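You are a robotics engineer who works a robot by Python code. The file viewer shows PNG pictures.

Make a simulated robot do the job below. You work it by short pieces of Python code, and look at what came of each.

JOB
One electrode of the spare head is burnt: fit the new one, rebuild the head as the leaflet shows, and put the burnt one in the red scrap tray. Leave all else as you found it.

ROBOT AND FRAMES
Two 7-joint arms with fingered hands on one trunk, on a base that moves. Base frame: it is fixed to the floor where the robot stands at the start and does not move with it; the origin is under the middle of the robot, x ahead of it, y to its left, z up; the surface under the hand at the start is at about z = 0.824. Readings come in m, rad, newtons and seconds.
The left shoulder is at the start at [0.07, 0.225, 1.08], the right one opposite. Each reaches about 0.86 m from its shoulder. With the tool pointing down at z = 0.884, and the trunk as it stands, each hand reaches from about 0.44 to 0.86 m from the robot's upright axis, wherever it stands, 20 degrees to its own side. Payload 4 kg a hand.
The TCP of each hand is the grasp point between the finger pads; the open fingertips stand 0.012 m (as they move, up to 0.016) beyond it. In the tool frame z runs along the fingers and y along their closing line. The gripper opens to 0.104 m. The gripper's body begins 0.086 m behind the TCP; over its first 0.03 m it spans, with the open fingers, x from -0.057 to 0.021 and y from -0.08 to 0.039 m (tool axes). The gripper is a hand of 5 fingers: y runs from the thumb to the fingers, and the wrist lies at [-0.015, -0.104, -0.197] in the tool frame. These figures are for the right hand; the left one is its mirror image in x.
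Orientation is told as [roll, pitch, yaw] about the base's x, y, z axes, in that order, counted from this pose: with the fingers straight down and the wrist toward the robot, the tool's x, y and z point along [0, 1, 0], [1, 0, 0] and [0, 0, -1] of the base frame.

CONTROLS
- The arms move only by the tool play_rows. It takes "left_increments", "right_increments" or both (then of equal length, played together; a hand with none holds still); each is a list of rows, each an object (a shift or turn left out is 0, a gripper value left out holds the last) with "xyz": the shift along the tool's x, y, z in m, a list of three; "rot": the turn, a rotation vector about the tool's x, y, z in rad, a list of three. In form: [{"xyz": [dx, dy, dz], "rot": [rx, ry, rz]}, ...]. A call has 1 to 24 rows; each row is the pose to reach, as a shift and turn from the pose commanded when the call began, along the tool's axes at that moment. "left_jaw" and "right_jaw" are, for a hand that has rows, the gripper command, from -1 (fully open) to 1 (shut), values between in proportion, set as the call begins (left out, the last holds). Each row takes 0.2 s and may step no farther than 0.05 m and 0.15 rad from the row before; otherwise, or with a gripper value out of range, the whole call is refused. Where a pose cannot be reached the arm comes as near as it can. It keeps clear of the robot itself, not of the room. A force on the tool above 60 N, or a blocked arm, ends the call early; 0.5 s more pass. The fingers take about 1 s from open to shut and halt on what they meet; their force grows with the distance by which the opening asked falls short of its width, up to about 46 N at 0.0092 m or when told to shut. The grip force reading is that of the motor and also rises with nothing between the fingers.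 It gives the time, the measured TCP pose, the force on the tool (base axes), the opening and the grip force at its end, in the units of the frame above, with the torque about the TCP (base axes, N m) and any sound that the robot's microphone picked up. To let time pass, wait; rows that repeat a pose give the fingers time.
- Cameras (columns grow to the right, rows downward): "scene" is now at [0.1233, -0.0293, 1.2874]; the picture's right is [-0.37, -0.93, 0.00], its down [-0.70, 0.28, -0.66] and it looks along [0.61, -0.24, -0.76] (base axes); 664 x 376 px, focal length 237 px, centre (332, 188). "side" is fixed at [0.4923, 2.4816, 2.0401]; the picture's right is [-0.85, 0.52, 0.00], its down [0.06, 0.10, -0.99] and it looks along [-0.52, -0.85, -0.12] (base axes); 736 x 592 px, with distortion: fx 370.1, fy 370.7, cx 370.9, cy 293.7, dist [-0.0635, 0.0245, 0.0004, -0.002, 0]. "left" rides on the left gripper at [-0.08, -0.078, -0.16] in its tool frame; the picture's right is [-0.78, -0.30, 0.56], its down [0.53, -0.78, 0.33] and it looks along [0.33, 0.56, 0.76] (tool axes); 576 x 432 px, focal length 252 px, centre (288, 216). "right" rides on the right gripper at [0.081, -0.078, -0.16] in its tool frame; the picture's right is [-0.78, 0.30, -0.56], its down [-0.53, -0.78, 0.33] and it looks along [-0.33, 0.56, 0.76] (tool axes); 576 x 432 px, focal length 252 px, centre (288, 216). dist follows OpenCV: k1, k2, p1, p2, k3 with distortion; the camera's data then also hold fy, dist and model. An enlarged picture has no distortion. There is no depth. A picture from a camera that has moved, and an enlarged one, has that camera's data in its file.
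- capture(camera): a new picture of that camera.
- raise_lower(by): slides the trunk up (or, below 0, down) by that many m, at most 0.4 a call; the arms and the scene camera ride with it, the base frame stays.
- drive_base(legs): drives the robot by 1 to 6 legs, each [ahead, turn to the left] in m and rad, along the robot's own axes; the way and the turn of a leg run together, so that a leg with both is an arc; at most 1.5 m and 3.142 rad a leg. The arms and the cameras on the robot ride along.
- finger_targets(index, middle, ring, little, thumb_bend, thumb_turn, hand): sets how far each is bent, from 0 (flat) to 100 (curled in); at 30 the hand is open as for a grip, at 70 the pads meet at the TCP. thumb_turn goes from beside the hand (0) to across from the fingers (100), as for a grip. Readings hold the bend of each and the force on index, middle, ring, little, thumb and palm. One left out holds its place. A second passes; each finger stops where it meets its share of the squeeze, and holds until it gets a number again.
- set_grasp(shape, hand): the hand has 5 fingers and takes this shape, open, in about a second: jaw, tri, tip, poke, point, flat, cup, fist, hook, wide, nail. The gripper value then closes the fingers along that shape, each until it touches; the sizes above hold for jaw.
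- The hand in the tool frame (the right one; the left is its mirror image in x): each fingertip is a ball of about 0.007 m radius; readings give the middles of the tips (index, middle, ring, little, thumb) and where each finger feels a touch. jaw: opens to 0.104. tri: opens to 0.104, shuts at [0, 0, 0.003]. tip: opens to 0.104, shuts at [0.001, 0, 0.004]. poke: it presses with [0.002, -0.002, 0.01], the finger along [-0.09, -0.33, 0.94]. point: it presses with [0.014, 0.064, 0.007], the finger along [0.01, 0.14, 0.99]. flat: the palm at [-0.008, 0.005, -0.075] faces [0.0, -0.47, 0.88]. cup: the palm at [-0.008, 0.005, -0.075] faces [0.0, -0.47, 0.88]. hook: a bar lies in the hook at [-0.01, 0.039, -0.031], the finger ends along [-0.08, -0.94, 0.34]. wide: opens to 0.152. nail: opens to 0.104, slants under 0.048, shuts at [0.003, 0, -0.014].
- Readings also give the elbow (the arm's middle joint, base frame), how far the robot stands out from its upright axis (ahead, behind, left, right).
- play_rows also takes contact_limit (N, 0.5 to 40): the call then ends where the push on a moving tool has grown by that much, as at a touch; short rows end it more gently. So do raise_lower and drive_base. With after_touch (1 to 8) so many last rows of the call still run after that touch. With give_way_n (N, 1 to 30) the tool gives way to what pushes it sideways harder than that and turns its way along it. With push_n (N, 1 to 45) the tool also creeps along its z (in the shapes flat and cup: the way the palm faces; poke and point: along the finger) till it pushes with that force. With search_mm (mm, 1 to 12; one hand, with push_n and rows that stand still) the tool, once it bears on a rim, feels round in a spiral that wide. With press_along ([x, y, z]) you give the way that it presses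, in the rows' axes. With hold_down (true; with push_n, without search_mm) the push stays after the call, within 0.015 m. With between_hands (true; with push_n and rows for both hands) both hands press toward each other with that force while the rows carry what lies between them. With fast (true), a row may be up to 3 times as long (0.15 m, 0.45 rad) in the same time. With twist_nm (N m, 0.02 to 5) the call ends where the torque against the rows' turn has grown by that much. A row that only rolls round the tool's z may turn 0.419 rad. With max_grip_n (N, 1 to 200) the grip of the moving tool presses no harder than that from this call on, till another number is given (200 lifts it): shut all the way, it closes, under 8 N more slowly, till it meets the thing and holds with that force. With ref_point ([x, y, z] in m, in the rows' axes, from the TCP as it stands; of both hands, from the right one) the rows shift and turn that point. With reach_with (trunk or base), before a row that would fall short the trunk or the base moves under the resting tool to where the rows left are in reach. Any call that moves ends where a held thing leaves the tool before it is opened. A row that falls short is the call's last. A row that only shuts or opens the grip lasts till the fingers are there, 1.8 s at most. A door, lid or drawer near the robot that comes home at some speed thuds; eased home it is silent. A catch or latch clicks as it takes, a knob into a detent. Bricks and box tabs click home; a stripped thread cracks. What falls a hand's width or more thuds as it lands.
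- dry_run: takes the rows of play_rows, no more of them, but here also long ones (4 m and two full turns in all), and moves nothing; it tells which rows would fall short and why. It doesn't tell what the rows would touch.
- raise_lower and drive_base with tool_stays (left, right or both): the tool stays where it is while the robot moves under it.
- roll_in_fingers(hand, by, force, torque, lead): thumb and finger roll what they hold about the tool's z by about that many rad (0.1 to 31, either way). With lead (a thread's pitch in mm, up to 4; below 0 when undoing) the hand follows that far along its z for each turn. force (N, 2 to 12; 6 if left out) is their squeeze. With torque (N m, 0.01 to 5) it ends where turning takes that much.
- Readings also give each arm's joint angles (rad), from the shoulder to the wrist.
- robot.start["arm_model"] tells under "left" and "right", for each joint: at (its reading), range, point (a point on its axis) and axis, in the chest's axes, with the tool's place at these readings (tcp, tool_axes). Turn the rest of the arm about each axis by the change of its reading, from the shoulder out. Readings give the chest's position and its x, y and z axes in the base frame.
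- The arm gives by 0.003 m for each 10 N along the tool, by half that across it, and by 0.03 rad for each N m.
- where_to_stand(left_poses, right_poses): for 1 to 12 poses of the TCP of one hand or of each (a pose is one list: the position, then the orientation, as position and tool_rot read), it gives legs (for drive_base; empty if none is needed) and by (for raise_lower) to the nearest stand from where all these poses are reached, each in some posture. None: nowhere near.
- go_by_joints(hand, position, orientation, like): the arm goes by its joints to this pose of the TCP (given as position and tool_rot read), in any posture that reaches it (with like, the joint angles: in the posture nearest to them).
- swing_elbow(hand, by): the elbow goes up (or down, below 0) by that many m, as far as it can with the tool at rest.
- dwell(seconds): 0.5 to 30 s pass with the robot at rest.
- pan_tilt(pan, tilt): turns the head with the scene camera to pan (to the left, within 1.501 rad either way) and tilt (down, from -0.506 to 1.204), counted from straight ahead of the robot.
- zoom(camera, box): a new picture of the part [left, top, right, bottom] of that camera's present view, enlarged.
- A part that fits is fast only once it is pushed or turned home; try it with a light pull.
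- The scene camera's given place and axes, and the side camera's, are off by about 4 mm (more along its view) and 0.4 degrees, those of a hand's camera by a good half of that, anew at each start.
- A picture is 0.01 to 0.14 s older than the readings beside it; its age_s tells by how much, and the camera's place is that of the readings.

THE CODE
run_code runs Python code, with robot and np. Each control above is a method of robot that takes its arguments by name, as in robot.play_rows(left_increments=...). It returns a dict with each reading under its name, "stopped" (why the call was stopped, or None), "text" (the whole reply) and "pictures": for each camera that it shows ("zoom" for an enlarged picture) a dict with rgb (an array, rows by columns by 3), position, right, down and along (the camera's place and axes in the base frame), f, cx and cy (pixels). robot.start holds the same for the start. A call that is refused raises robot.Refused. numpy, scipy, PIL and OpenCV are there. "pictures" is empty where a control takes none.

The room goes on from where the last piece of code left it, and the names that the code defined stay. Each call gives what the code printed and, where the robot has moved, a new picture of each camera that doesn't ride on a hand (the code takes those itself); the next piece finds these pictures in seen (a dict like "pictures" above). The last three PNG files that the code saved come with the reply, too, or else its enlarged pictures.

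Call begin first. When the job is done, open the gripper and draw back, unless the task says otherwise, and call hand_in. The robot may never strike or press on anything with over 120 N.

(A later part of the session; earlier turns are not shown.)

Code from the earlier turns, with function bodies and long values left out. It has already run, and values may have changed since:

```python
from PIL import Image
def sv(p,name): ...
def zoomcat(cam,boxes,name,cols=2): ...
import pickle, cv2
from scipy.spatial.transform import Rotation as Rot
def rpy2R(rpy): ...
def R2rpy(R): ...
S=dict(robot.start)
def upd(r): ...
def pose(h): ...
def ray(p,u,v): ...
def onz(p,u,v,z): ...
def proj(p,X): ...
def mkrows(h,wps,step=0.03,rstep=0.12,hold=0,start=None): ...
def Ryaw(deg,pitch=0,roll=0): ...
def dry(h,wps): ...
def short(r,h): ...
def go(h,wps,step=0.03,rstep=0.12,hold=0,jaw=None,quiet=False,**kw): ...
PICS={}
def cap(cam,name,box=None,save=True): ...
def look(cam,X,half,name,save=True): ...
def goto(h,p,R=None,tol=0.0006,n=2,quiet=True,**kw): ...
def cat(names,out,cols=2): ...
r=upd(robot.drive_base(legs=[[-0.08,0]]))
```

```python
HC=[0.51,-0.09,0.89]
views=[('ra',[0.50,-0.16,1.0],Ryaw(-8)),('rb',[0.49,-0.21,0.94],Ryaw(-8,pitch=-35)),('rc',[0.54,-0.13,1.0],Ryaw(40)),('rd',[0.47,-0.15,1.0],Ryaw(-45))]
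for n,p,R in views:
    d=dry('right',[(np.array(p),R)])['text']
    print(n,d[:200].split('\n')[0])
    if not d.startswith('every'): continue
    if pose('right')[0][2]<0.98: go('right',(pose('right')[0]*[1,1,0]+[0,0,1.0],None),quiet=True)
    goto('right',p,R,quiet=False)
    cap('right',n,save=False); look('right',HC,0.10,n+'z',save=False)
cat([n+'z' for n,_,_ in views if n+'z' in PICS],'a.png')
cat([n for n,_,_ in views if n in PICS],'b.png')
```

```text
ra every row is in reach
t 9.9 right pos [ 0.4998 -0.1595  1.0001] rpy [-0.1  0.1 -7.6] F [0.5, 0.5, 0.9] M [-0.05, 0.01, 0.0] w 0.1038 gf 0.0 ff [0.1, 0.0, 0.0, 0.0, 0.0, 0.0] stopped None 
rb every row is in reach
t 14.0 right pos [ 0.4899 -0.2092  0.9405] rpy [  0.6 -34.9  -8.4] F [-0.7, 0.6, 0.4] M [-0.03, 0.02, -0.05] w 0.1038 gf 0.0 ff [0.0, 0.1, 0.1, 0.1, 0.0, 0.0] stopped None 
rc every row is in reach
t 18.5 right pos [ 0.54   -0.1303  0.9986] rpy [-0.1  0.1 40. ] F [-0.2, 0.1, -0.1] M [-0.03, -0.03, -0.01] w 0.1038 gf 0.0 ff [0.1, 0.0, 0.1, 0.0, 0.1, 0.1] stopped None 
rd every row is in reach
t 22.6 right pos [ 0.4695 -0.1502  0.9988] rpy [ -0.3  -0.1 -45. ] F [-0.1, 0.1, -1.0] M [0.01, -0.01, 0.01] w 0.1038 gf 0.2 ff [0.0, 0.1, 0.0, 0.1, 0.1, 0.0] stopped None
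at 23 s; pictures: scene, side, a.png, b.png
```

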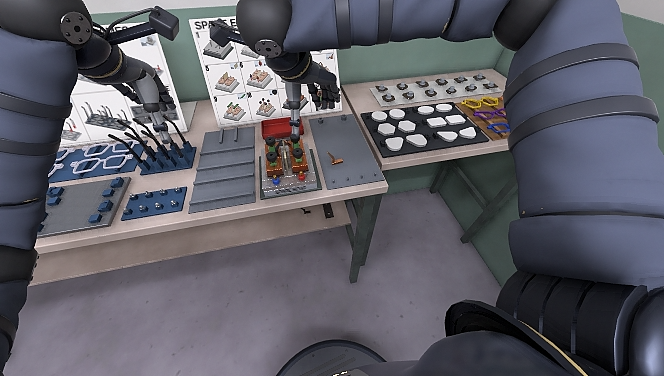

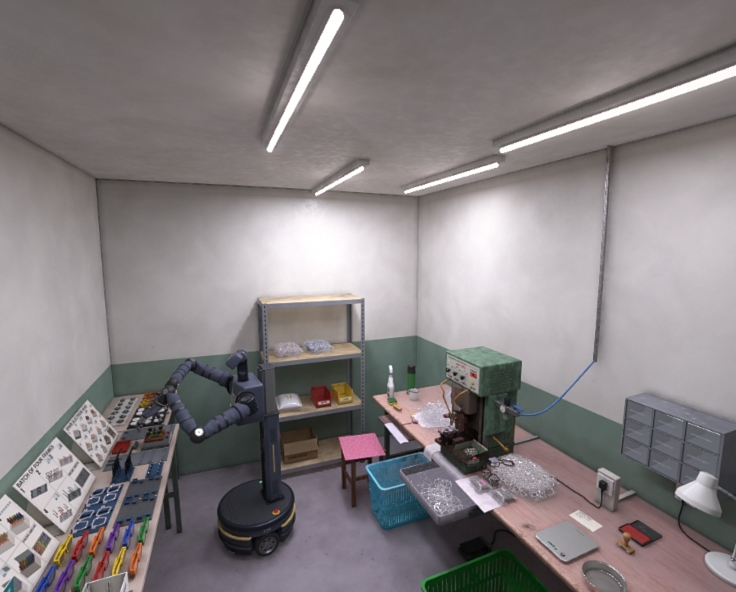

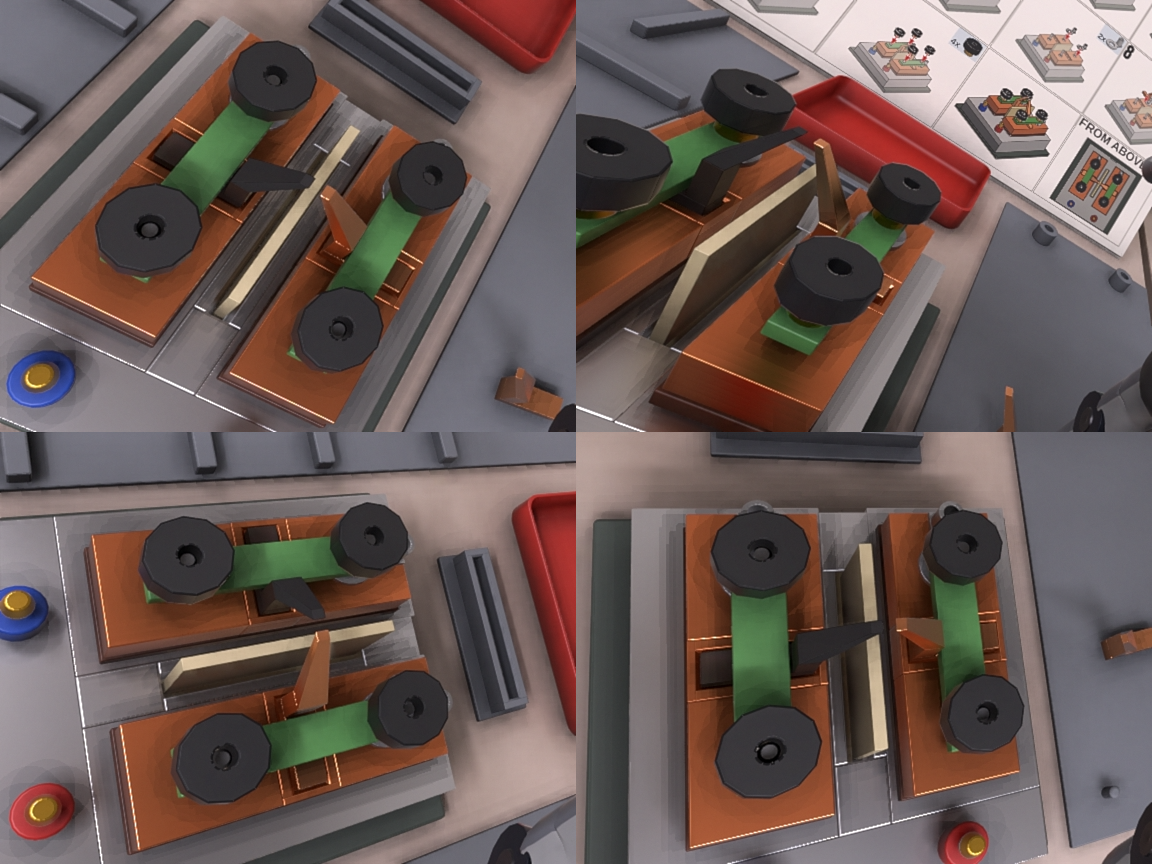

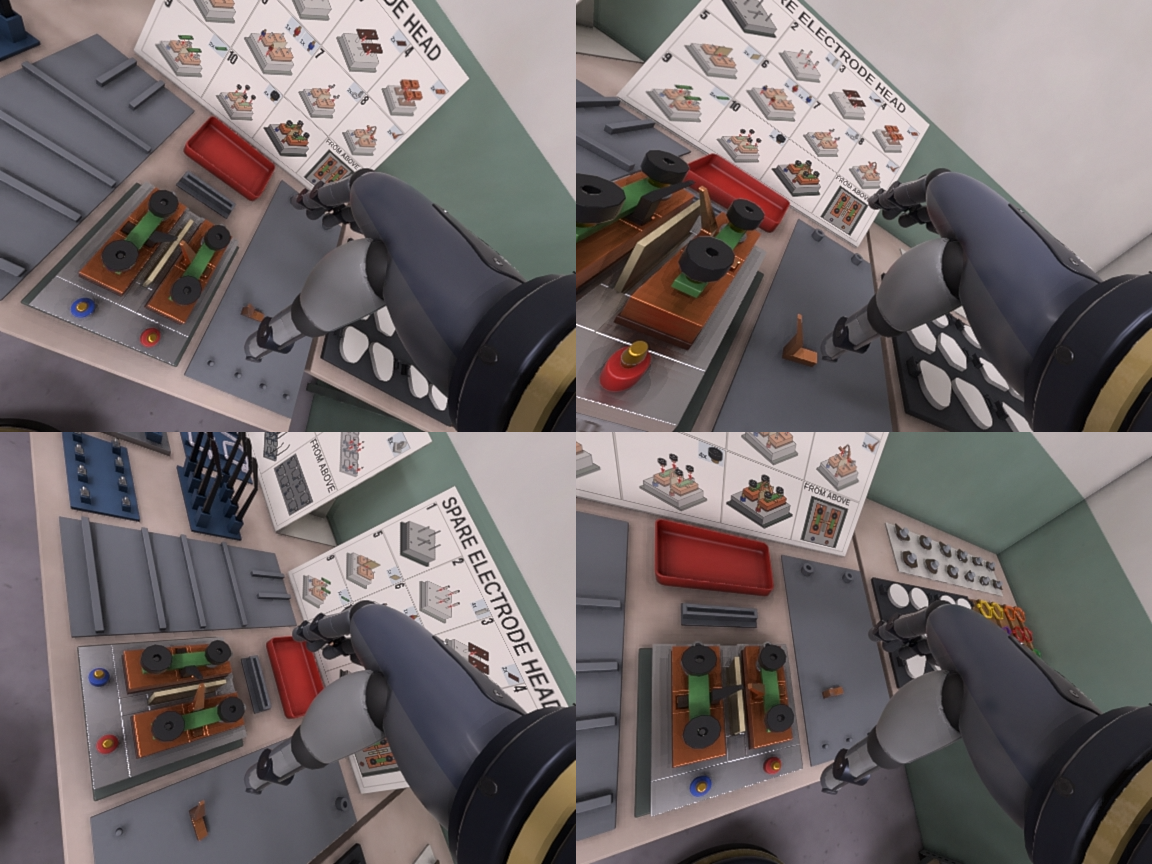

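```python
def tri(obs):
    A=np.zeros((3,3));b=np.zeros(3);rs=[]
    for n,(u,v) in obs.items():
        o,d=ray(cal(PICS[n]),u,v); M=np.eye(3)-np.outer(d,d); A+=M;b+=M@o; rs.append((o,M))
    X=np.linalg.solve(A,b); return X,[round(1000*np.linalg.norm(M@(X-o)),2) for o,M in rs]
def cal(p): return p
OBS=dict(NL=dict(raz=(148,227),rbz=(28,146),rcz=(186,123),rdz=(193,318)),
FL=dict(raz=(275,76),rbz=(181,90),rcz=(372,103),rdz=(185,117)),
FR=dict(raz=(432,174),rbz=(336,184),rcz=(412,274),rdz=(390,111)),
NR=dict(raz=(340,327),rbz=(264,266),rcz=(223,325),rdz=(411,280)),
bt=dict(raz=(308,181),rbz=(224,131),rcz=(317,180),rdz=(299,194)),
gt=dict(raz=(328,192),rbz=(245,143),rcz=(322,204),rdz=(326,192)))
for k,o in OBS.items(): X,e=tri(o); print(k,X.round(4),e)
go('right',(np.array([0.47,-0.33,1.05]),Ryaw(-8)),quiet=True)
r=upd(robot.set_grasp(shape='tip',hand='left')); print(r['left_fingertips'],r['left_bend'],r['left_gripper_width'])
views=[('la',[0.52,-0.01,1.0],Ryaw(-8)),('lb',[0.53,0.02,0.97],Ryaw(-8,pitch=-30)),('lc',[0.54,-0.04,1.0],Ryaw(-60)),('ld',[0.48,-0.03,1.0],Ryaw(30))]
for n,p,R in views:
    d=dry('left',[(np.array(p),R)])['text']
    print(n,d[:200].split('\n')[0])
    if not d.startswith('every'): continue
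    if pose('left')[0][2]<0.98: go('left',(pose('left')[0]*[1,1,0]+[0,0,1.0],None),quiet=True)
    goto('left',p,R,quiet=False)
    cap('left',n,save=False); look('left',HC,0.10,n+'z',save=False)
cat([n+'z' for n,_,_ in views if n+'z' in PICS],'a.png')
cat([n for n,_,_ in views if n in PICS],'b.png')
```

```text
NL [ 0.4856 -0.0548  0.9124] [np.float64(1.26), np.float64(0.7), np.float64(0.7), np.float64(0.37)]
FL [ 0.5448 -0.0651  0.9131] [np.float64(1.17), np.float64(0.31), np.float64(0.84), np.float64(0.09)]
FR [ 0.5347 -0.1262  0.9123] [np.float64(1.3), np.float64(0.35), np.float64(0.9), np.float64(0.52)]
NR [ 0.4754 -0.1161  0.9125] [np.float64(1.3), np.float64(0.38), np.float64(0.59), np.float64(0.68)]
bt [ 0.511  -0.0871  0.9265] [np.float64(1.4), np.float64(0.55), np.float64(0.77), np.float64(0.46)]
gt [ 0.5097 -0.0943  0.9267] [np.float64(1.39), np.float64(0.83), np.float64(0.39), np.float64(0.77)]
[[0.0002, 0.0584, 0.0032], [0.0094, -0.0043, -0.0432], [0.0255, -0.0075, -0.0516], [0.0368, -0.0086, -0.0566], [0.0, -0.0582, 0.0019]] [31.0, 90.0, 93.0, 92.0, 33.0, 97.0] 0.0987
la every row is in reach
t 28.3 left pos [ 0.5212 -0.0093  1.0022] rpy [ 0.1  0.1 -8.1] F [-0.3, -0.4, 0.6] M [0.0, 0.02, -0.02] w 0.0986 gf 0.1 ff [0.1, 0.1, 0.1, 0.1, 0.0, 0.0] stopped None 
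lb every row is in reach
t 31.1 left pos [0.5298 0.0211 0.9699] rpy [  0.  -30.   -7.8] F [-0.6, -0.7, -0.7] M [0.01, 0.02, 0.01] w 0.0986 gf 0.1 ff [0.0, 0.0, 0.1, 0.0, 0.0, 0.0] stopped None 
lc every row is in reach
t 35.4 left pos [ 0.5402 -0.0395  0.9997] rpy [  0.3  -0.2 -60.2] F [-0.2, 1.2, -0.4] M [0.06, 0.02, 0.0] w 0.0986 gf 0.0 ff [0.1, 0.0, 0.0, 0.0, 0.0, 0.0] stopped None 
ld every row is in reach
t 39.6 left pos [ 0.481  -0.0307  0.9996] rpy [ 0.2  0.  29.8] F [-0.7, 0.0, 0.0] M [0.04, 0.0, 0.02] w 0.0986 gf 0.0 ff [0.0, 0.0, 0.0, 0.0, 0.1, 0.0] stopped None
at 40 s; pictures: scene, side, a.png, b.png
```

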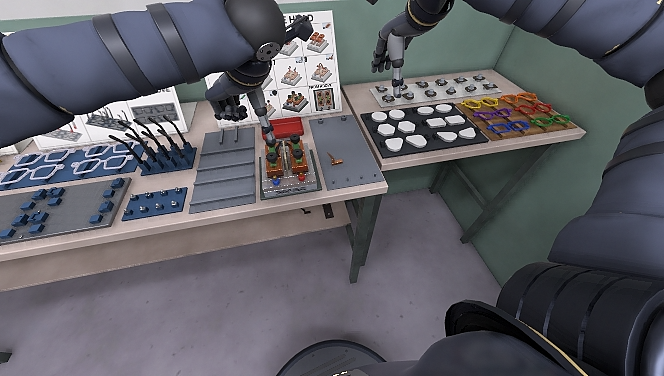

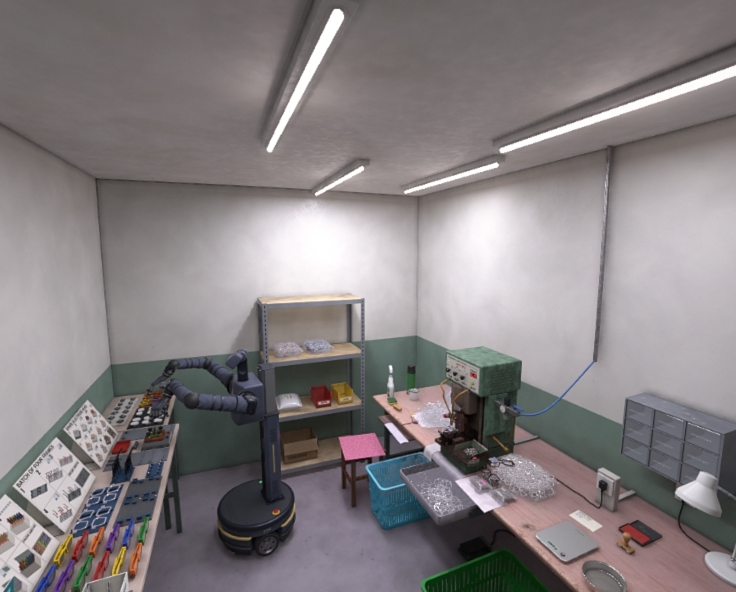

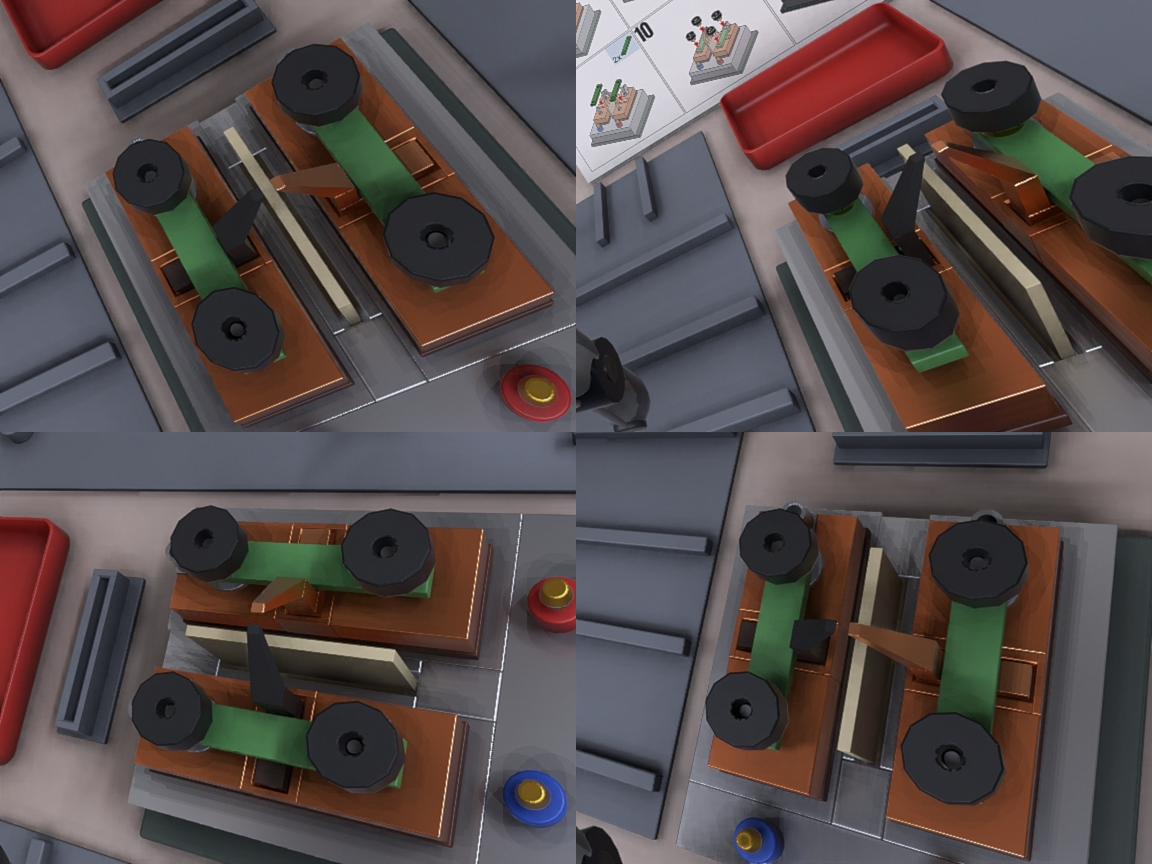

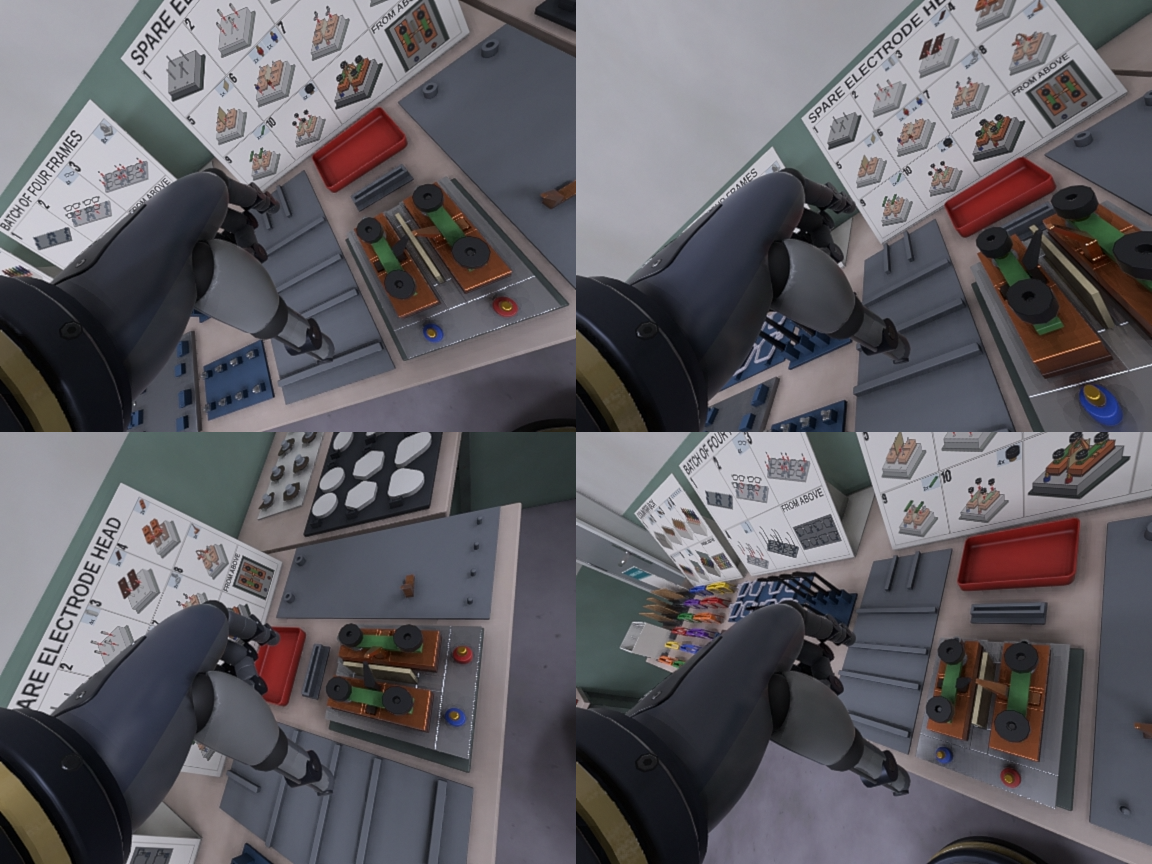

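```python
from scipy.optimize import least_squares
for k,o in dict(NL=dict(laz=(236,326),lbz=(321,292),lcz=(355,312),ldz=(167,276)),
FL=dict(laz=(150,172),lbz=(241,171),lcz=(167,275),ldz=(198,111)),
FR=dict(laz=(315,81),lbz=(410,85),lcz=(205,105),ldz=(401,128)),
NR=dict(laz=(437,237),lcz=(388,115),ldz=(375,324)),
bt=dict(laz=(255,192),lbz=(341,156),lcz=(255,197),ldz=(254,195)),
gt=dict(laz=(279,183),lbz=(363,145),lcz=(257,174),ldz=(278,197))).items():
    X,e=tri(o); print(k,X.round(4),np.array(e)); OBS[k].update(o)
CAL=dict(left=np.zeros(6),right=np.zeros(6),scene=np.zeros(6))
def applycal(p,c,n=np.zeros(6)):
    Rc=np.array([p['right'],p['down'],p['along']]).T
    q=dict(p); t=c+n
    q['position']=p['position']+Rc@t[:3]; R2=Rc@Rot.from_rotvec(t[3:]).as_matrix()
    q['right'],q['down'],q['along']=R2.T
    return q
def cal(p): return applycal(p,CAL[p['cam']],p.get('noise',np.zeros(6)))
def bundle(OBS,cams=('left','right')):
    keys=list(OBS); vs=sorted({n for o in OBS.values() for n in o})
    X0=np.array([tri(OBS[k])[0] for k in keys]); nc=len(cams)
    def unpack(x): return dict(zip(cams,x[:6*nc].reshape(nc,6))),dict(zip(vs,x[6*nc:6*nc+6*len(vs)].reshape(-1,6))),x[6*nc+6*len(vs):].reshape(-1,3)
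    def f(x):
        c,nz,X=unpack(x); res=[]
        P={n:applycal(PICS[n],c[PICS[n]['cam']],nz[n]) for n in vs}
        for k,Xk in zip(keys,X):
            for n,uv in OBS[k].items(): res+=list((proj(P[n],Xk)-uv)/1.2)
        for cn in cams: res+=list(c[cn]/(np.array([.0025]*3+[.0045]*3)*(1.7 if cn=='scene' else 1)))
        for n in vs: res+=list(nz[n]/np.array([.0004]*3+[.0015]*3))
        return np.array(res)
    x0=np.concatenate([np.zeros(6*nc+6*len(vs)),X0.ravel()])
    s=least_squares(f,x0,x_scale=1e-3); c,nz,X=unpack(s.x)
    cov=np.linalg.inv(s.jac.T@s.jac); sd=np.sqrt(np.diag(cov))
    print('cost',2*s.cost,'n',len(s.fun)-len(x0))
    for i,cn in enumerate(cams): print(cn,(c[cn]*1000).round(1),(sd[6*i:6*i+6]*1000).round(1))
    for k,Xk,e in zip(keys,X,sd[6*nc+6*len(vs):].reshape(-1,3)): print(k,Xk.round(4),(e*1000).round(1))
    for cn in cams: CAL[cn]=c[cn]
    for n in vs: PICS[n]['noise']=nz[n]
    return dict(zip(keys,X))
PT=bundle(OBS)
for n in ['raz','rbz','rcz','rdz','laz','lbz','lcz','ldz']: print(n,(PICS[n]['noise']*1000).round(1))
for n in ['ra','rb','rc','rd','la','lb','lc','ld']:
    p=PICS[n];t,R=p['pose']; print(n,(R.T@(p['position']-t)).round(4),(R.T@p['along']).round(4))
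```

```text
NL [ 0.4851 -0.0545  0.9087] [1.04 0.32 0.81 0.42]
FL [ 0.5442 -0.0642  0.9109] [0.62 0.66 0.19 0.75]
FR [ 0.5338 -0.1258  0.9109] [1.13 0.16 0.3  0.82]
NR [ 0.4747 -0.1161  0.909 ] [0.98 0.61 0.42]
bt [ 0.5102 -0.0865  0.9249] [1.42 0.03 0.34 1.1 ]
gt [ 0.5092 -0.0935  0.925 ] [0.49 0.24 0.42 0.72]
cost 60.12513144854671 n 76
left [ 0.4 -0.5  0.2 -0.5 -0.2  2.6] [1.1 1.1 1.2 3.5 3.5 3.4]
right [-1.3  1.5  0.3  1.8 -0.3 -1.7] [1.1 1.  1.1 3.4 3.4 3.4]
NL [ 0.4848 -0.0545  0.9099] [0.4 0.4 1. ]
FL [ 0.5442 -0.0646  0.9108] [0.5 0.5 1.1]
FR [ 0.5339 -0.126   0.9105] [0.5 0.5 1. ]
NR [ 0.4746 -0.116   0.9103] [0.5 0.5 1. ]
bt [ 0.5103 -0.0868  0.9245] [0.4 0.4 1. ]
gt [ 0.5091 -0.0939  0.9248] [0.4 0.4 1. ]
raz [-0.3  0.3 -0.3 -1.1 -1.4 -0.5]
rbz [ 0.1  0.1  0.1  0.1  0.3 -0.4]
rcz [ 0.1 -0.3  0.1  0.8  0.8  0.5]
rdz [ 0.  -0.1  0.1  0.4  0.3  0.2]
laz [ 0.2  0.2 -0.4 -0.7  1.3 -0.1]
lbz [ 0.2 -0.   0.1  0.1  0.3  0.1]
lcz [-0.2  0.   0.3 -0.2 -0.8  0.2]
ldz [-0.2 -0.2  0.1  0.8 -0.8  0.1]
ra [ 0.0805 -0.077  -0.1593] [-0.3344  0.557   0.7603]
rb [ 0.0819 -0.0781 -0.1584] [-0.3351  0.5549  0.7614]
rc [ 0.0814 -0.0791 -0.1591] [-0.3329  0.557   0.7609]
rd [ 0.0815 -0.0783 -0.1595] [-0.3347  0.5567  0.7602]
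la [-0.0805 -0.0782 -0.158 ] [0.3349 0.5554 0.7611]
lb [-0.0798 -0.0781 -0.1615] [0.3337 0.5548 0.7621]
lc [-0.081  -0.0776 -0.1592] [0.3339 0.5552 0.7617]
ld [-0.0809 -0.0785 -0.1591] [0.3352 0.555  0.7613]
at 40 s; pictures: none, as the robot has not moved
```

```python
H0=np.mean([PT[k] for k in('NL','FL','FR','NR')],0)*[1,1,0]
uu=(PT['FL']+PT['FR']-PT['NL']-PT['NR']); vv=(PT['FL']-PT['FR']+PT['NL']-PT['NR'])
YAW=np.degrees((np.arctan2(uu[1],uu[0])+np.arctan2(vv[1],vv[0])-np.pi/2)/2); print(H0,YAW)
RH=Rot.from_euler('z',YAW,degrees=True).as_matrix()
def W(u,v,z): return H0+RH@np.array([u,v,z])/1000
def Hc(X): return (RH.T@(np.array(X)-H0)*1000).round(1)
for k in PT: print(k,Hc(PT[k]))
def rect(n,z,ur,vr,s=8,grid=10):
    p=cal(PICS[n]); us=np.arange(ur[1],ur[0],-1/s); vs=np.arange(vr[1],vr[0],-1/s)
    V,U=np.meshgrid(vs,us); X=H0+np.stack([U,V,U*0+z],-1)@RH.T/1000
    d=X-p['position']; zz=d@p['along']
    mx=(p['cx']+p['f']*(d@p['right'])/zz-0.5).astype(np.float32); my=(p['cy']+p['f']*(d@p['down'])/zz-0.5).astype(np.float32)
    im=cv2.remap(np.ascontiguousarray(p['rgb']).astype(np.uint8),mx,my,cv2.INTER_CUBIC)
    im=(255*(im/255.)**0.7).astype(np.uint8)
    ov=im.copy()
    for u in range(int(np.ceil(ur[0]/grid))*grid,int(ur[1])+1,grid):
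        y=int(round((ur[1]-u)*s)); cv2.line(ov,(0,y),(im.shape[1],y),(0,255,255),1); cv2.putText(im,str(u),(2,y-2),0,0.4,(255,255,0),1);cv2.putText(ov,str(u),(2,y-2),0,0.4,(255,255,0),1)
    for v in range(int(np.ceil(vr[0]/grid))*grid,int(vr[1])+1,grid):
        x=int(round((vr[1]-v)*s)); cv2.line(ov,(x,0),(x,im.shape[0]),(0,255,255),1); cv2.putText(im,str(v),(x+2,12),0,0.4,(255,255,0),1);cv2.putText(ov,str(v),(x+2,12),0,0.4,(255,255,0),1)
    return cv2.addWeighted(im,0.7,ov,0.3,0)
def svi(im,name): Image.fromarray(im).save(name)
# block corner: near-left top corner of left block; clamp near corners
print('blk L near-inner top',Hc(tri(dict(raz=(155,335),rcz=(106,214),rdz=(256,397),laz=(342,375),lcz=(457,283),ldz=(235,355)))[0]))
print('blk L near-outer top',Hc(tri(dict(raz=(33,276),rcz=(93,104),rdz=(115,409),laz=(236,421),lcz=(440,405),ldz=(133,333)))[0]))
svi(np.hstack([rect(n,880,(-65,60),(0,60),s=6) for n in('raz','rdz','laz','ldz')]),'a.png')
```

```text
[ 0.50938384 -0.09027245  0.        ] -9.531328507200723
NL [-30.1  31.2 909.9]
FL [ 30.1  31.1 910.8]
FR [ 30.1 -31.2 910.5]
NR [-30.  -31.1 910.3]
bt [3.000e-01 3.600e+00 9.245e+02]
gt [ 3.000e-01 -3.600e+00  9.248e+02]
blk L near-inner top [-51.9  12.6 882.3]
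blk L near-outer top [-51.1  49.9 880.4]
at 40 s; pictures: a.png
```

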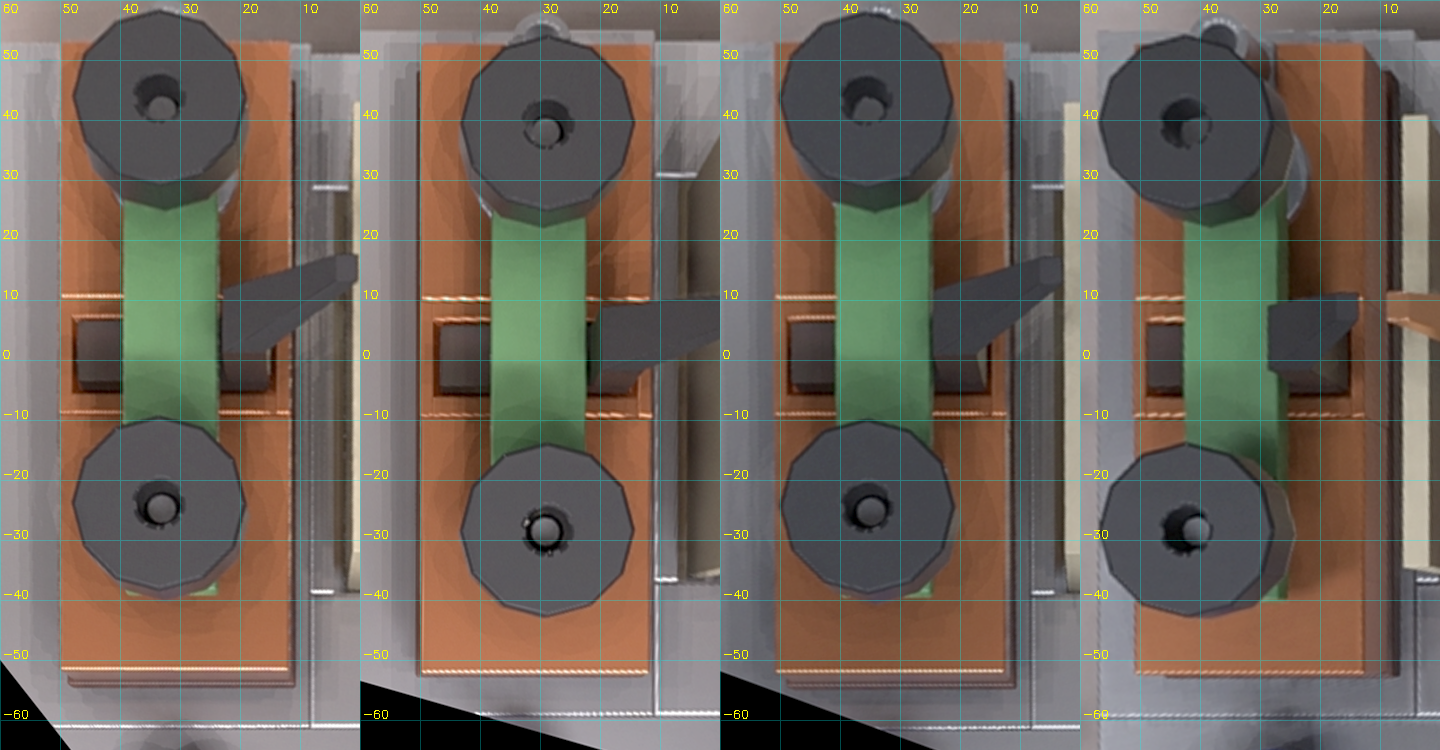

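```python
def T(**o):
    X,e=tri(o); return Hc(X),np.array(e)
print('Rclamp inner top',T(r2z=(286,364),rbz=(188,324),raz=(289,352),rcz=(175,316)))
print('Rclamp outer top',T(r2z=(337,386),rbz=(236,343),rcz=(181,365)))
print('Lclamp outer top',T(r2z=(20,233),lbz=(338,361),rcz=(146,126)))
print('Lclamp inner top',T(r2z=(90,262),lbz=(390,346),raz=(145,281),laz=(284,353)))
def onplane(n,uv,axis,val):
    o,d=ray(cal(PICS[n]),*uv); o=RH.T@(o-H0)*1000; d=RH.T@d; return (o+d*(val-o[axis])/d[axis]).round(1)
for n,uv in[('r2z',(90,262)),('r2z',(82,281)),('rbz',(236,343)),('rbz',(232,354)),('lbz',(338,361)),('lbz',(344,372))]: print(n,onplane(n,uv,0,-39))
goto('left',[0.50,0.04,1.02],Ryaw(-9.5))
goto('right',[0.46,-0.30,0.95],Ryaw(-9.5),quiet=False)
cap('right','re',save=False); look('right',[0.46,-0.235,0.83],0.09,'rez',save=False);look('right',[0.495,-0.223,0.84],0.035,'rey',save=False)
goto('right',[0.49,-0.32,0.90],Ryaw(20,pitch=-35),quiet=False)
cap('right','rf',save=False); look('right',[0.46,-0.235,0.83],0.09,'rfz',save=False);look('right',[0.495,-0.223,0.84],0.035,'rfy',save=False)
look('right',[0.505,-0.12,0.89],0.06,'rfx',save=False)
cat(['re','rf','rez','rfz'],'a.png'); cat(['rey','rfy','rfx'],'b.png')
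```

```text
Rclamp inner top (array([-39. , -23.9, 887.1]), array([0.63, 0.63, 0.45, 0.64]))
Rclamp outer top (array([-39.3, -37.8, 888.1]), array([0.6 , 0.86, 0.93]))
Lclamp outer top (array([-38. ,  38.6, 887.3]), array([0.54, 0.28, 0.36]))
Lclamp inner top (array([-39.9,  23.9, 890.3]), array([0.72, 0.81, 0.3 , 0.32]))
r2z [-39.   24.  890.2]
r2z [-39.   24.2 881.8]
rbz [-39.  -37.  888.4]
rbz [-39.  -37.8 883.7]
lbz [-39.   38.3 888.7]
lbz [-39.   38.8 882.1]
t 44.8 right pos [ 0.4597 -0.2988  0.9502] rpy [-0.2  0.  -9.3] F [0.5, 0.1, -0.5] M [0.01, -0.03, 0.01] w 0.1038 gf 0.0 ff [0.1, 0.1, 0.0, 0.0, 0.1, 0.1] stopped None 
t 47.7 right pos [ 0.4908 -0.3219  0.8992] rpy [ -0.3 -34.9  20.2] F [0.7, -0.6, -0.2] M [0.03, 0.02, -0.02] w 0.1038 gf 0.0 ff [0.1, 0.0, 0.0, 0.1, 0.0, 0.1] stopped None
at 48 s; pictures: scene, side, a.png, b.png
```

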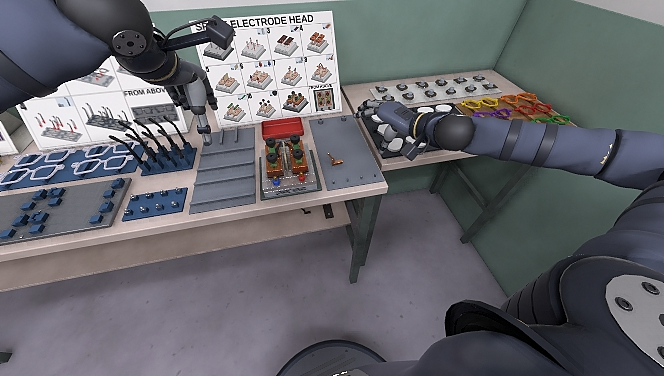

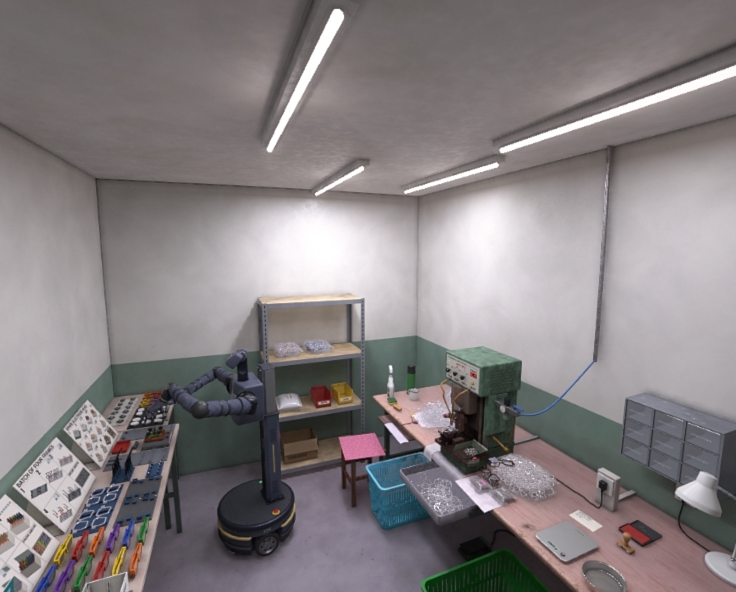

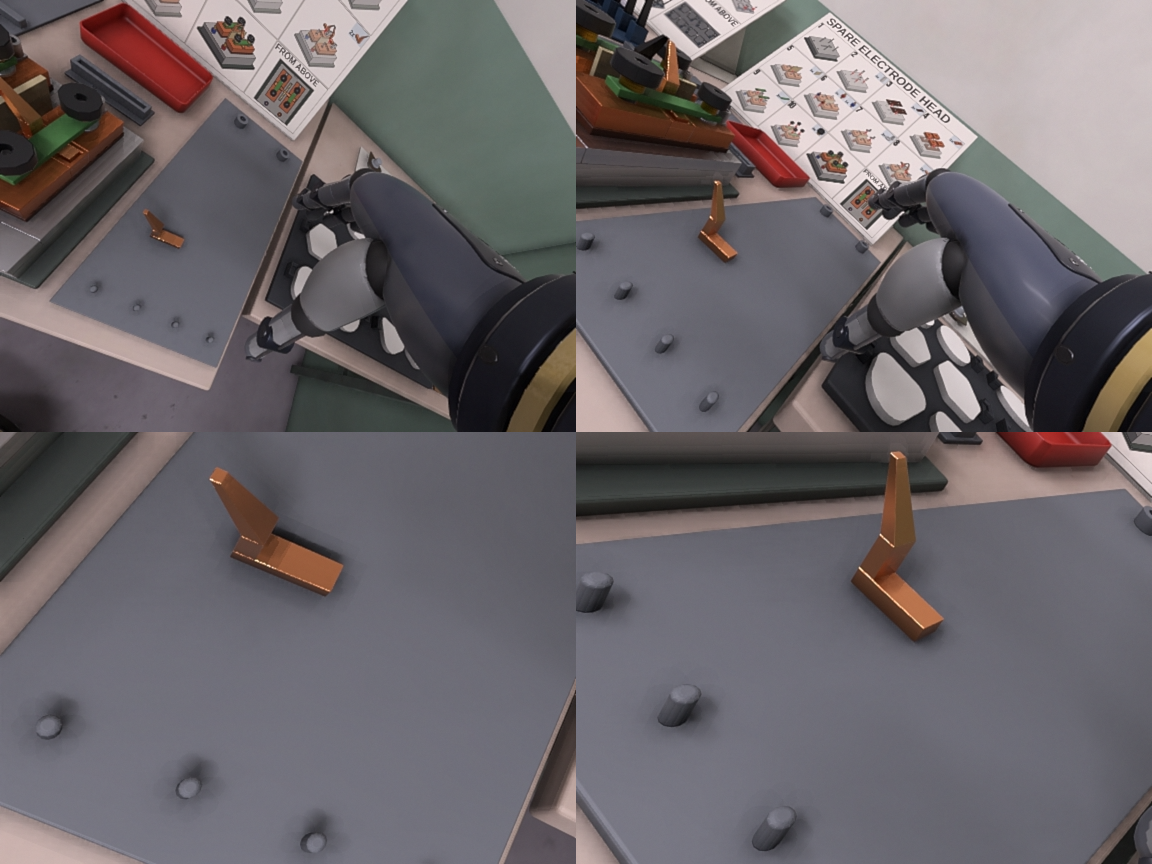

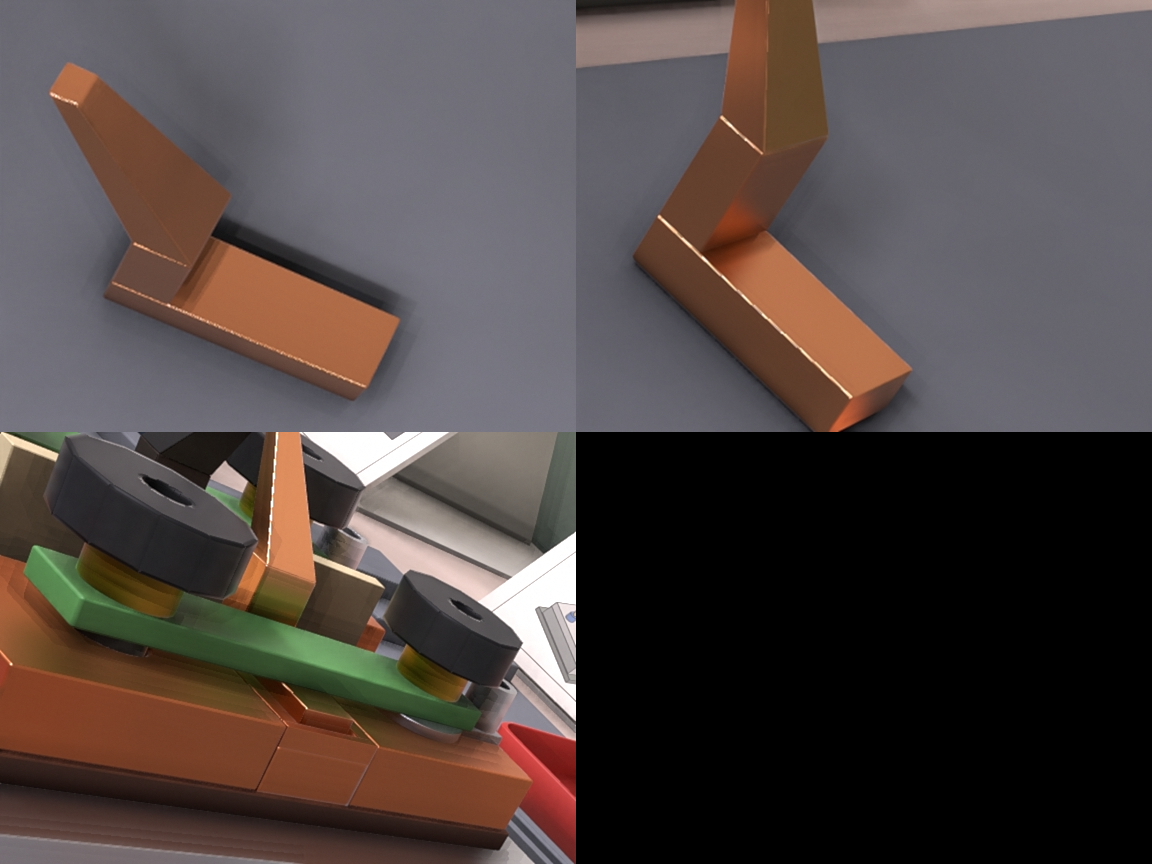

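```python
E={}
for k,a,b in[('end top near',(367,387),(275,397)),('end top far',(399,320),(336,370)),('heel bot near',(106,296),(58,258)),('heel top near',(112,284),(84,216)),('inner near',(170,304),(128,253)),('post top near in',(187,265),(187,153)),('post top near out',(134,244),(146,118)),('post top far in',(230,195),(252,135))]:
    E[k],e=T(rey=a,rfy=b); print(k,E[k],e)
print('tip',T(rez=(219,43),rfz=(321,23),rey=(74,84)))
for a,b in[((48,295),(20,148)),((189,357),(109,261)),((314,411),(207,383))]: print('pin',T(rez=a,rfz=b))
# overlay of guessed model
def overlay(n,segs,circs=(),sc=2):
    p=cal(PICS[n]); im=cv2.resize(np.ascontiguousarray(p['rgb']).astype(np.uint8),None,fx=sc,fy=sc,interpolation=cv2.INTER_CUBIC)
    im=(255*(im/255.)**0.8).astype(np.uint8)
    def pl(pts,col): cv2.polylines(im,[np.round(np.array([proj(p,x) for x in pts])*sc*16).astype(np.int32)],False,col,1,cv2.LINE_AA,4)
    for s in segs: pl([W(*x) for x in s],(255,255,0))
    for (u,v,z,r) in circs: pl([W(u+r*np.cos(a),v+r*np.sin(a),z) for a in np.linspace(0,2*np.pi,40)],(0,255,255))
    return im
def box(u0,u1,v0,v1,z0,z1):
    c=[(u0,v0),(u1,v0),(u1,v1),(u0,v1),(u0,v0)]
    return [[(a,b,z0) for a,b in c],[(a,b,z1) for a,b in c]]+[[(a,b,z0),(a,b,z1)] for a,b in c[:4]]
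segs=box(-39,39,-38.5,-23.5,884,889)+box(-52,52,-50,-12.5,868,881.5)
circs=[(u,-31,z,r) for u in(-30,30) for z,r in((910.4,13),(900,13),(889,7))]
svi(overlay('rfx',segs,circs),'a.png')
```

```text
end top near [  -4.4 -152.1  830.2] [0.02 0.02]
end top far [   5.2 -151.1  830.1] [0.14 0.14]
heel bot near [  -7.5 -121.2  822.8] [0.05 0.05]
heel top near [  -8.1 -121.4  830.2] [0.21 0.21]
inner near [  -6.9 -127.9  830.3] [0.19 0.19]
post top near in [  -7.  -127.3  846.2] [0.26 0.26]
post top near out [  -7.9 -121.4  846.1] [0.14 0.14]
post top far in [   2.5 -126.5  846.4] [0.12 0.12]
tip (array([  -4.3, -108.4,  870.3]), array([0.14, 0.22, 0.1 ]))
pin (array([ -71.7, -110.7,  831.3]), array([0.14, 0.14]))
pin (array([ -71.8, -148.9,  831.7]), array([0.24, 0.24]))
pin (array([ -71.6, -186.8,  831.7]), array([0.54, 0.54]))
at 48 s; pictures: a.png
```

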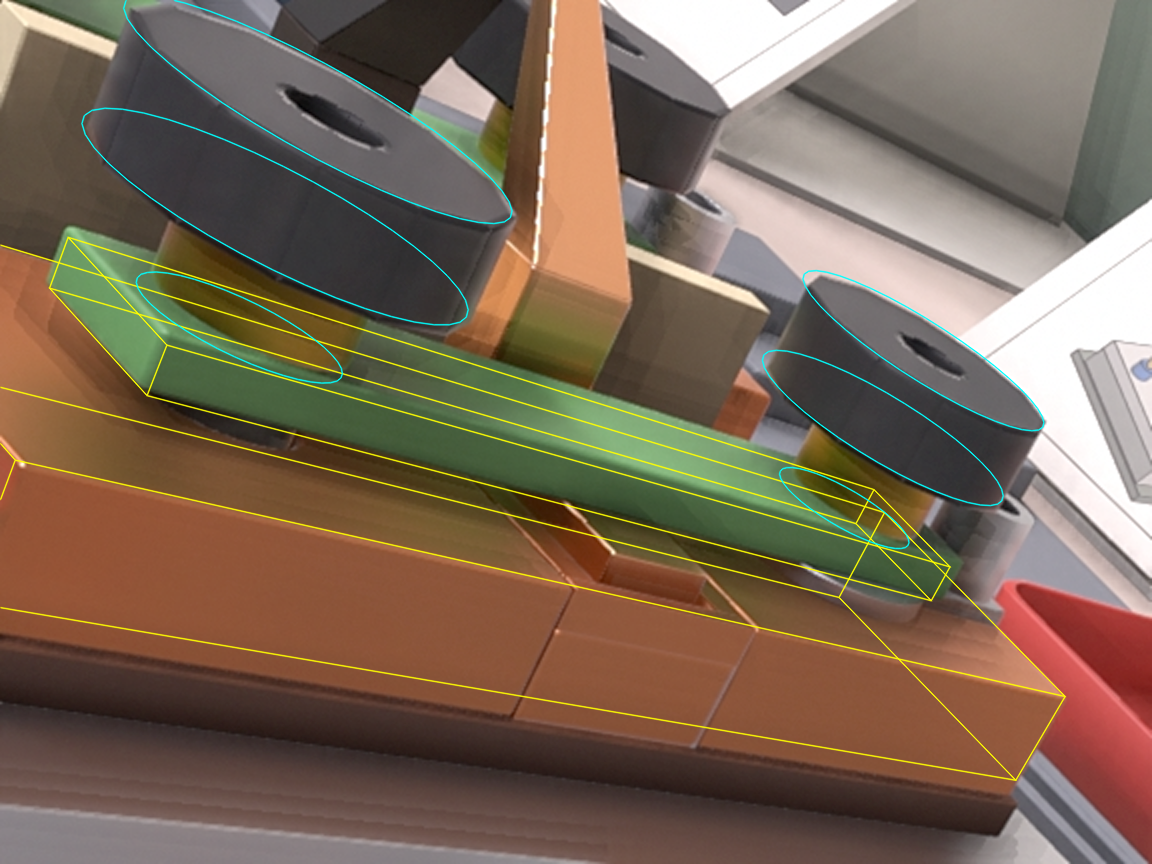

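```python
CMD={};NAV={}
def reset(h): CMD[h]=pose(h); NAV[h]=1
def blend(h):
    NAV[h]=min(NAV[h]+1,6); g=1/NAV[h]; p,R=CMD[h]; q,Q=pose(h)
    CMD[h]=(p+g*(q-p),R@Rot.from_rotvec(g*Rot.from_matrix(R.T@Q).as_rotvec()).as_matrix())
def rep(r,h):
    p,R=pose(h); rp=np.degrees(R2rpy(R)); rp[2]-=YAW
    extra=[l for l in r['text'].split('\n') if not l.startswith(('left_','right_','time','trunk','robot x','stands','chest','head pan','left joints','right joints'))]
    print(f"t{r['time']} {h} H{Hc(p)} rpy{rp.round(1)} F{r.get(h+'_mean force',r[h+'_wrist_force'])} M{r[h+'_moment']} w{r[h+'_gripper_width']} gf{r[h+'_grip_force']} ff{r[h+'_finger forces']}",r['stopped'] or '',extra or '')
def RY(d,pitch=0,roll=0): return Ryaw(YAW+d,pitch,roll)
def mv(h,uvz=None,R=None,step=0.03,rstep=0.12,hold=2,jaw=None,free=True,quiet=False,wps=None,**kw):
    if wps is None: wps=[(CMD[h][0] if uvz is None else W(*uvz),R)]
    else: wps=[(W(*a),b) for a,b in wps]
    rows=mkrows(h,wps,step,rstep,hold,start=CMD[h]); assert len(rows)<=24,len(rows)
    a={h+'_increments':rows}
    if jaw is not None: a[h+'_jaw']=jaw
    r=upd(robot.play_rows(**a,**kw))
    Rl=CMD[h][1]
    for _,Rr in wps: Rl=Rl if Rr is None else Rr
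    if r['stopped'] or 'push_n' in kw or 'give_way_n' in kw or 'short' in r['text']: reset(h)
    else:
        CMD[h]=(np.array(wps[-1][0]),Rl)
        if free: blend(h)
    if not quiet or r['stopped']: rep(r,h)
    return r
def here(h): return Hc(CMD[h][0])
def drym(h,wps): return robot.dry_run(**{h+'_increments':mkrows(h,[(W(*a),b) for a,b in wps],0.1,0.3,start=CMD[h])})['text'].split('\n')[0][:350]
def tips(h):
    p,R=pose(h); return np.array([Hc(p+R@np.array(t)) for t in S[h+'_fingertips']])
reset('left');reset('right')
print(here('left'),here('right'))
print(drym('left',[((-30,31,970),RY(-90))]))
mv('left',(-30,31,970),RY(-90),jaw=0.25)
print(S['left_fingertips'],S['left_bend'])
mv('right',(0,-210,960),RY(45,pitch=-35))
cap('right','a1',save=False);look('right',W(-30,31,950),0.08,'a2',save=False);look('scene',W(-30,31,950),0.11,'a3',save=False);cap('left','a4',save=False)
cat(['a1','a2','a3','a4'],'a.png')
```

```text
[ -31.   126.4 1019.6] [  20.  -231.5  899.2]
every row is in reach
t51.4 left H[-30.7  31.7 969.7] rpy[ -0.2   0.1 -89.9] F[0.08, -0.12, 0.1] M[0.03, 0.04, 0.0] w0.038 gf0.1 ff[0.0, 0.1, 0.1, 0.0, 0.0, 0.0]  
[[0.0003, 0.0258, 0.0036], [0.0094, -0.0048, -0.0475], [0.0238, -0.0073, -0.0547], [0.036, -0.0078, -0.0621], [0.0007, -0.0277, 0.0029]] [55.0, 93.0, 95.0, 96.0, 55.0, 100.0]
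t52.8 right H[   6.2 -213.   940.2] rpy[ -0.2 -35.   39.7] F[-0.2, 0.1, -0.3] M[-0.02, 0.02, 0.01] w0.1038 gf0.0 ff[0.0, 0.0, 0.0, 0.0, 0.1, 0.0]  ['right hand out of reach, approached as far as the arm can: row 3 (row 3: joint 3, 7 at its end (1 is at the shoulder); short by 0.021 m and 0.105 rad)']
at 53 s; pictures: scene, side, a.png
```

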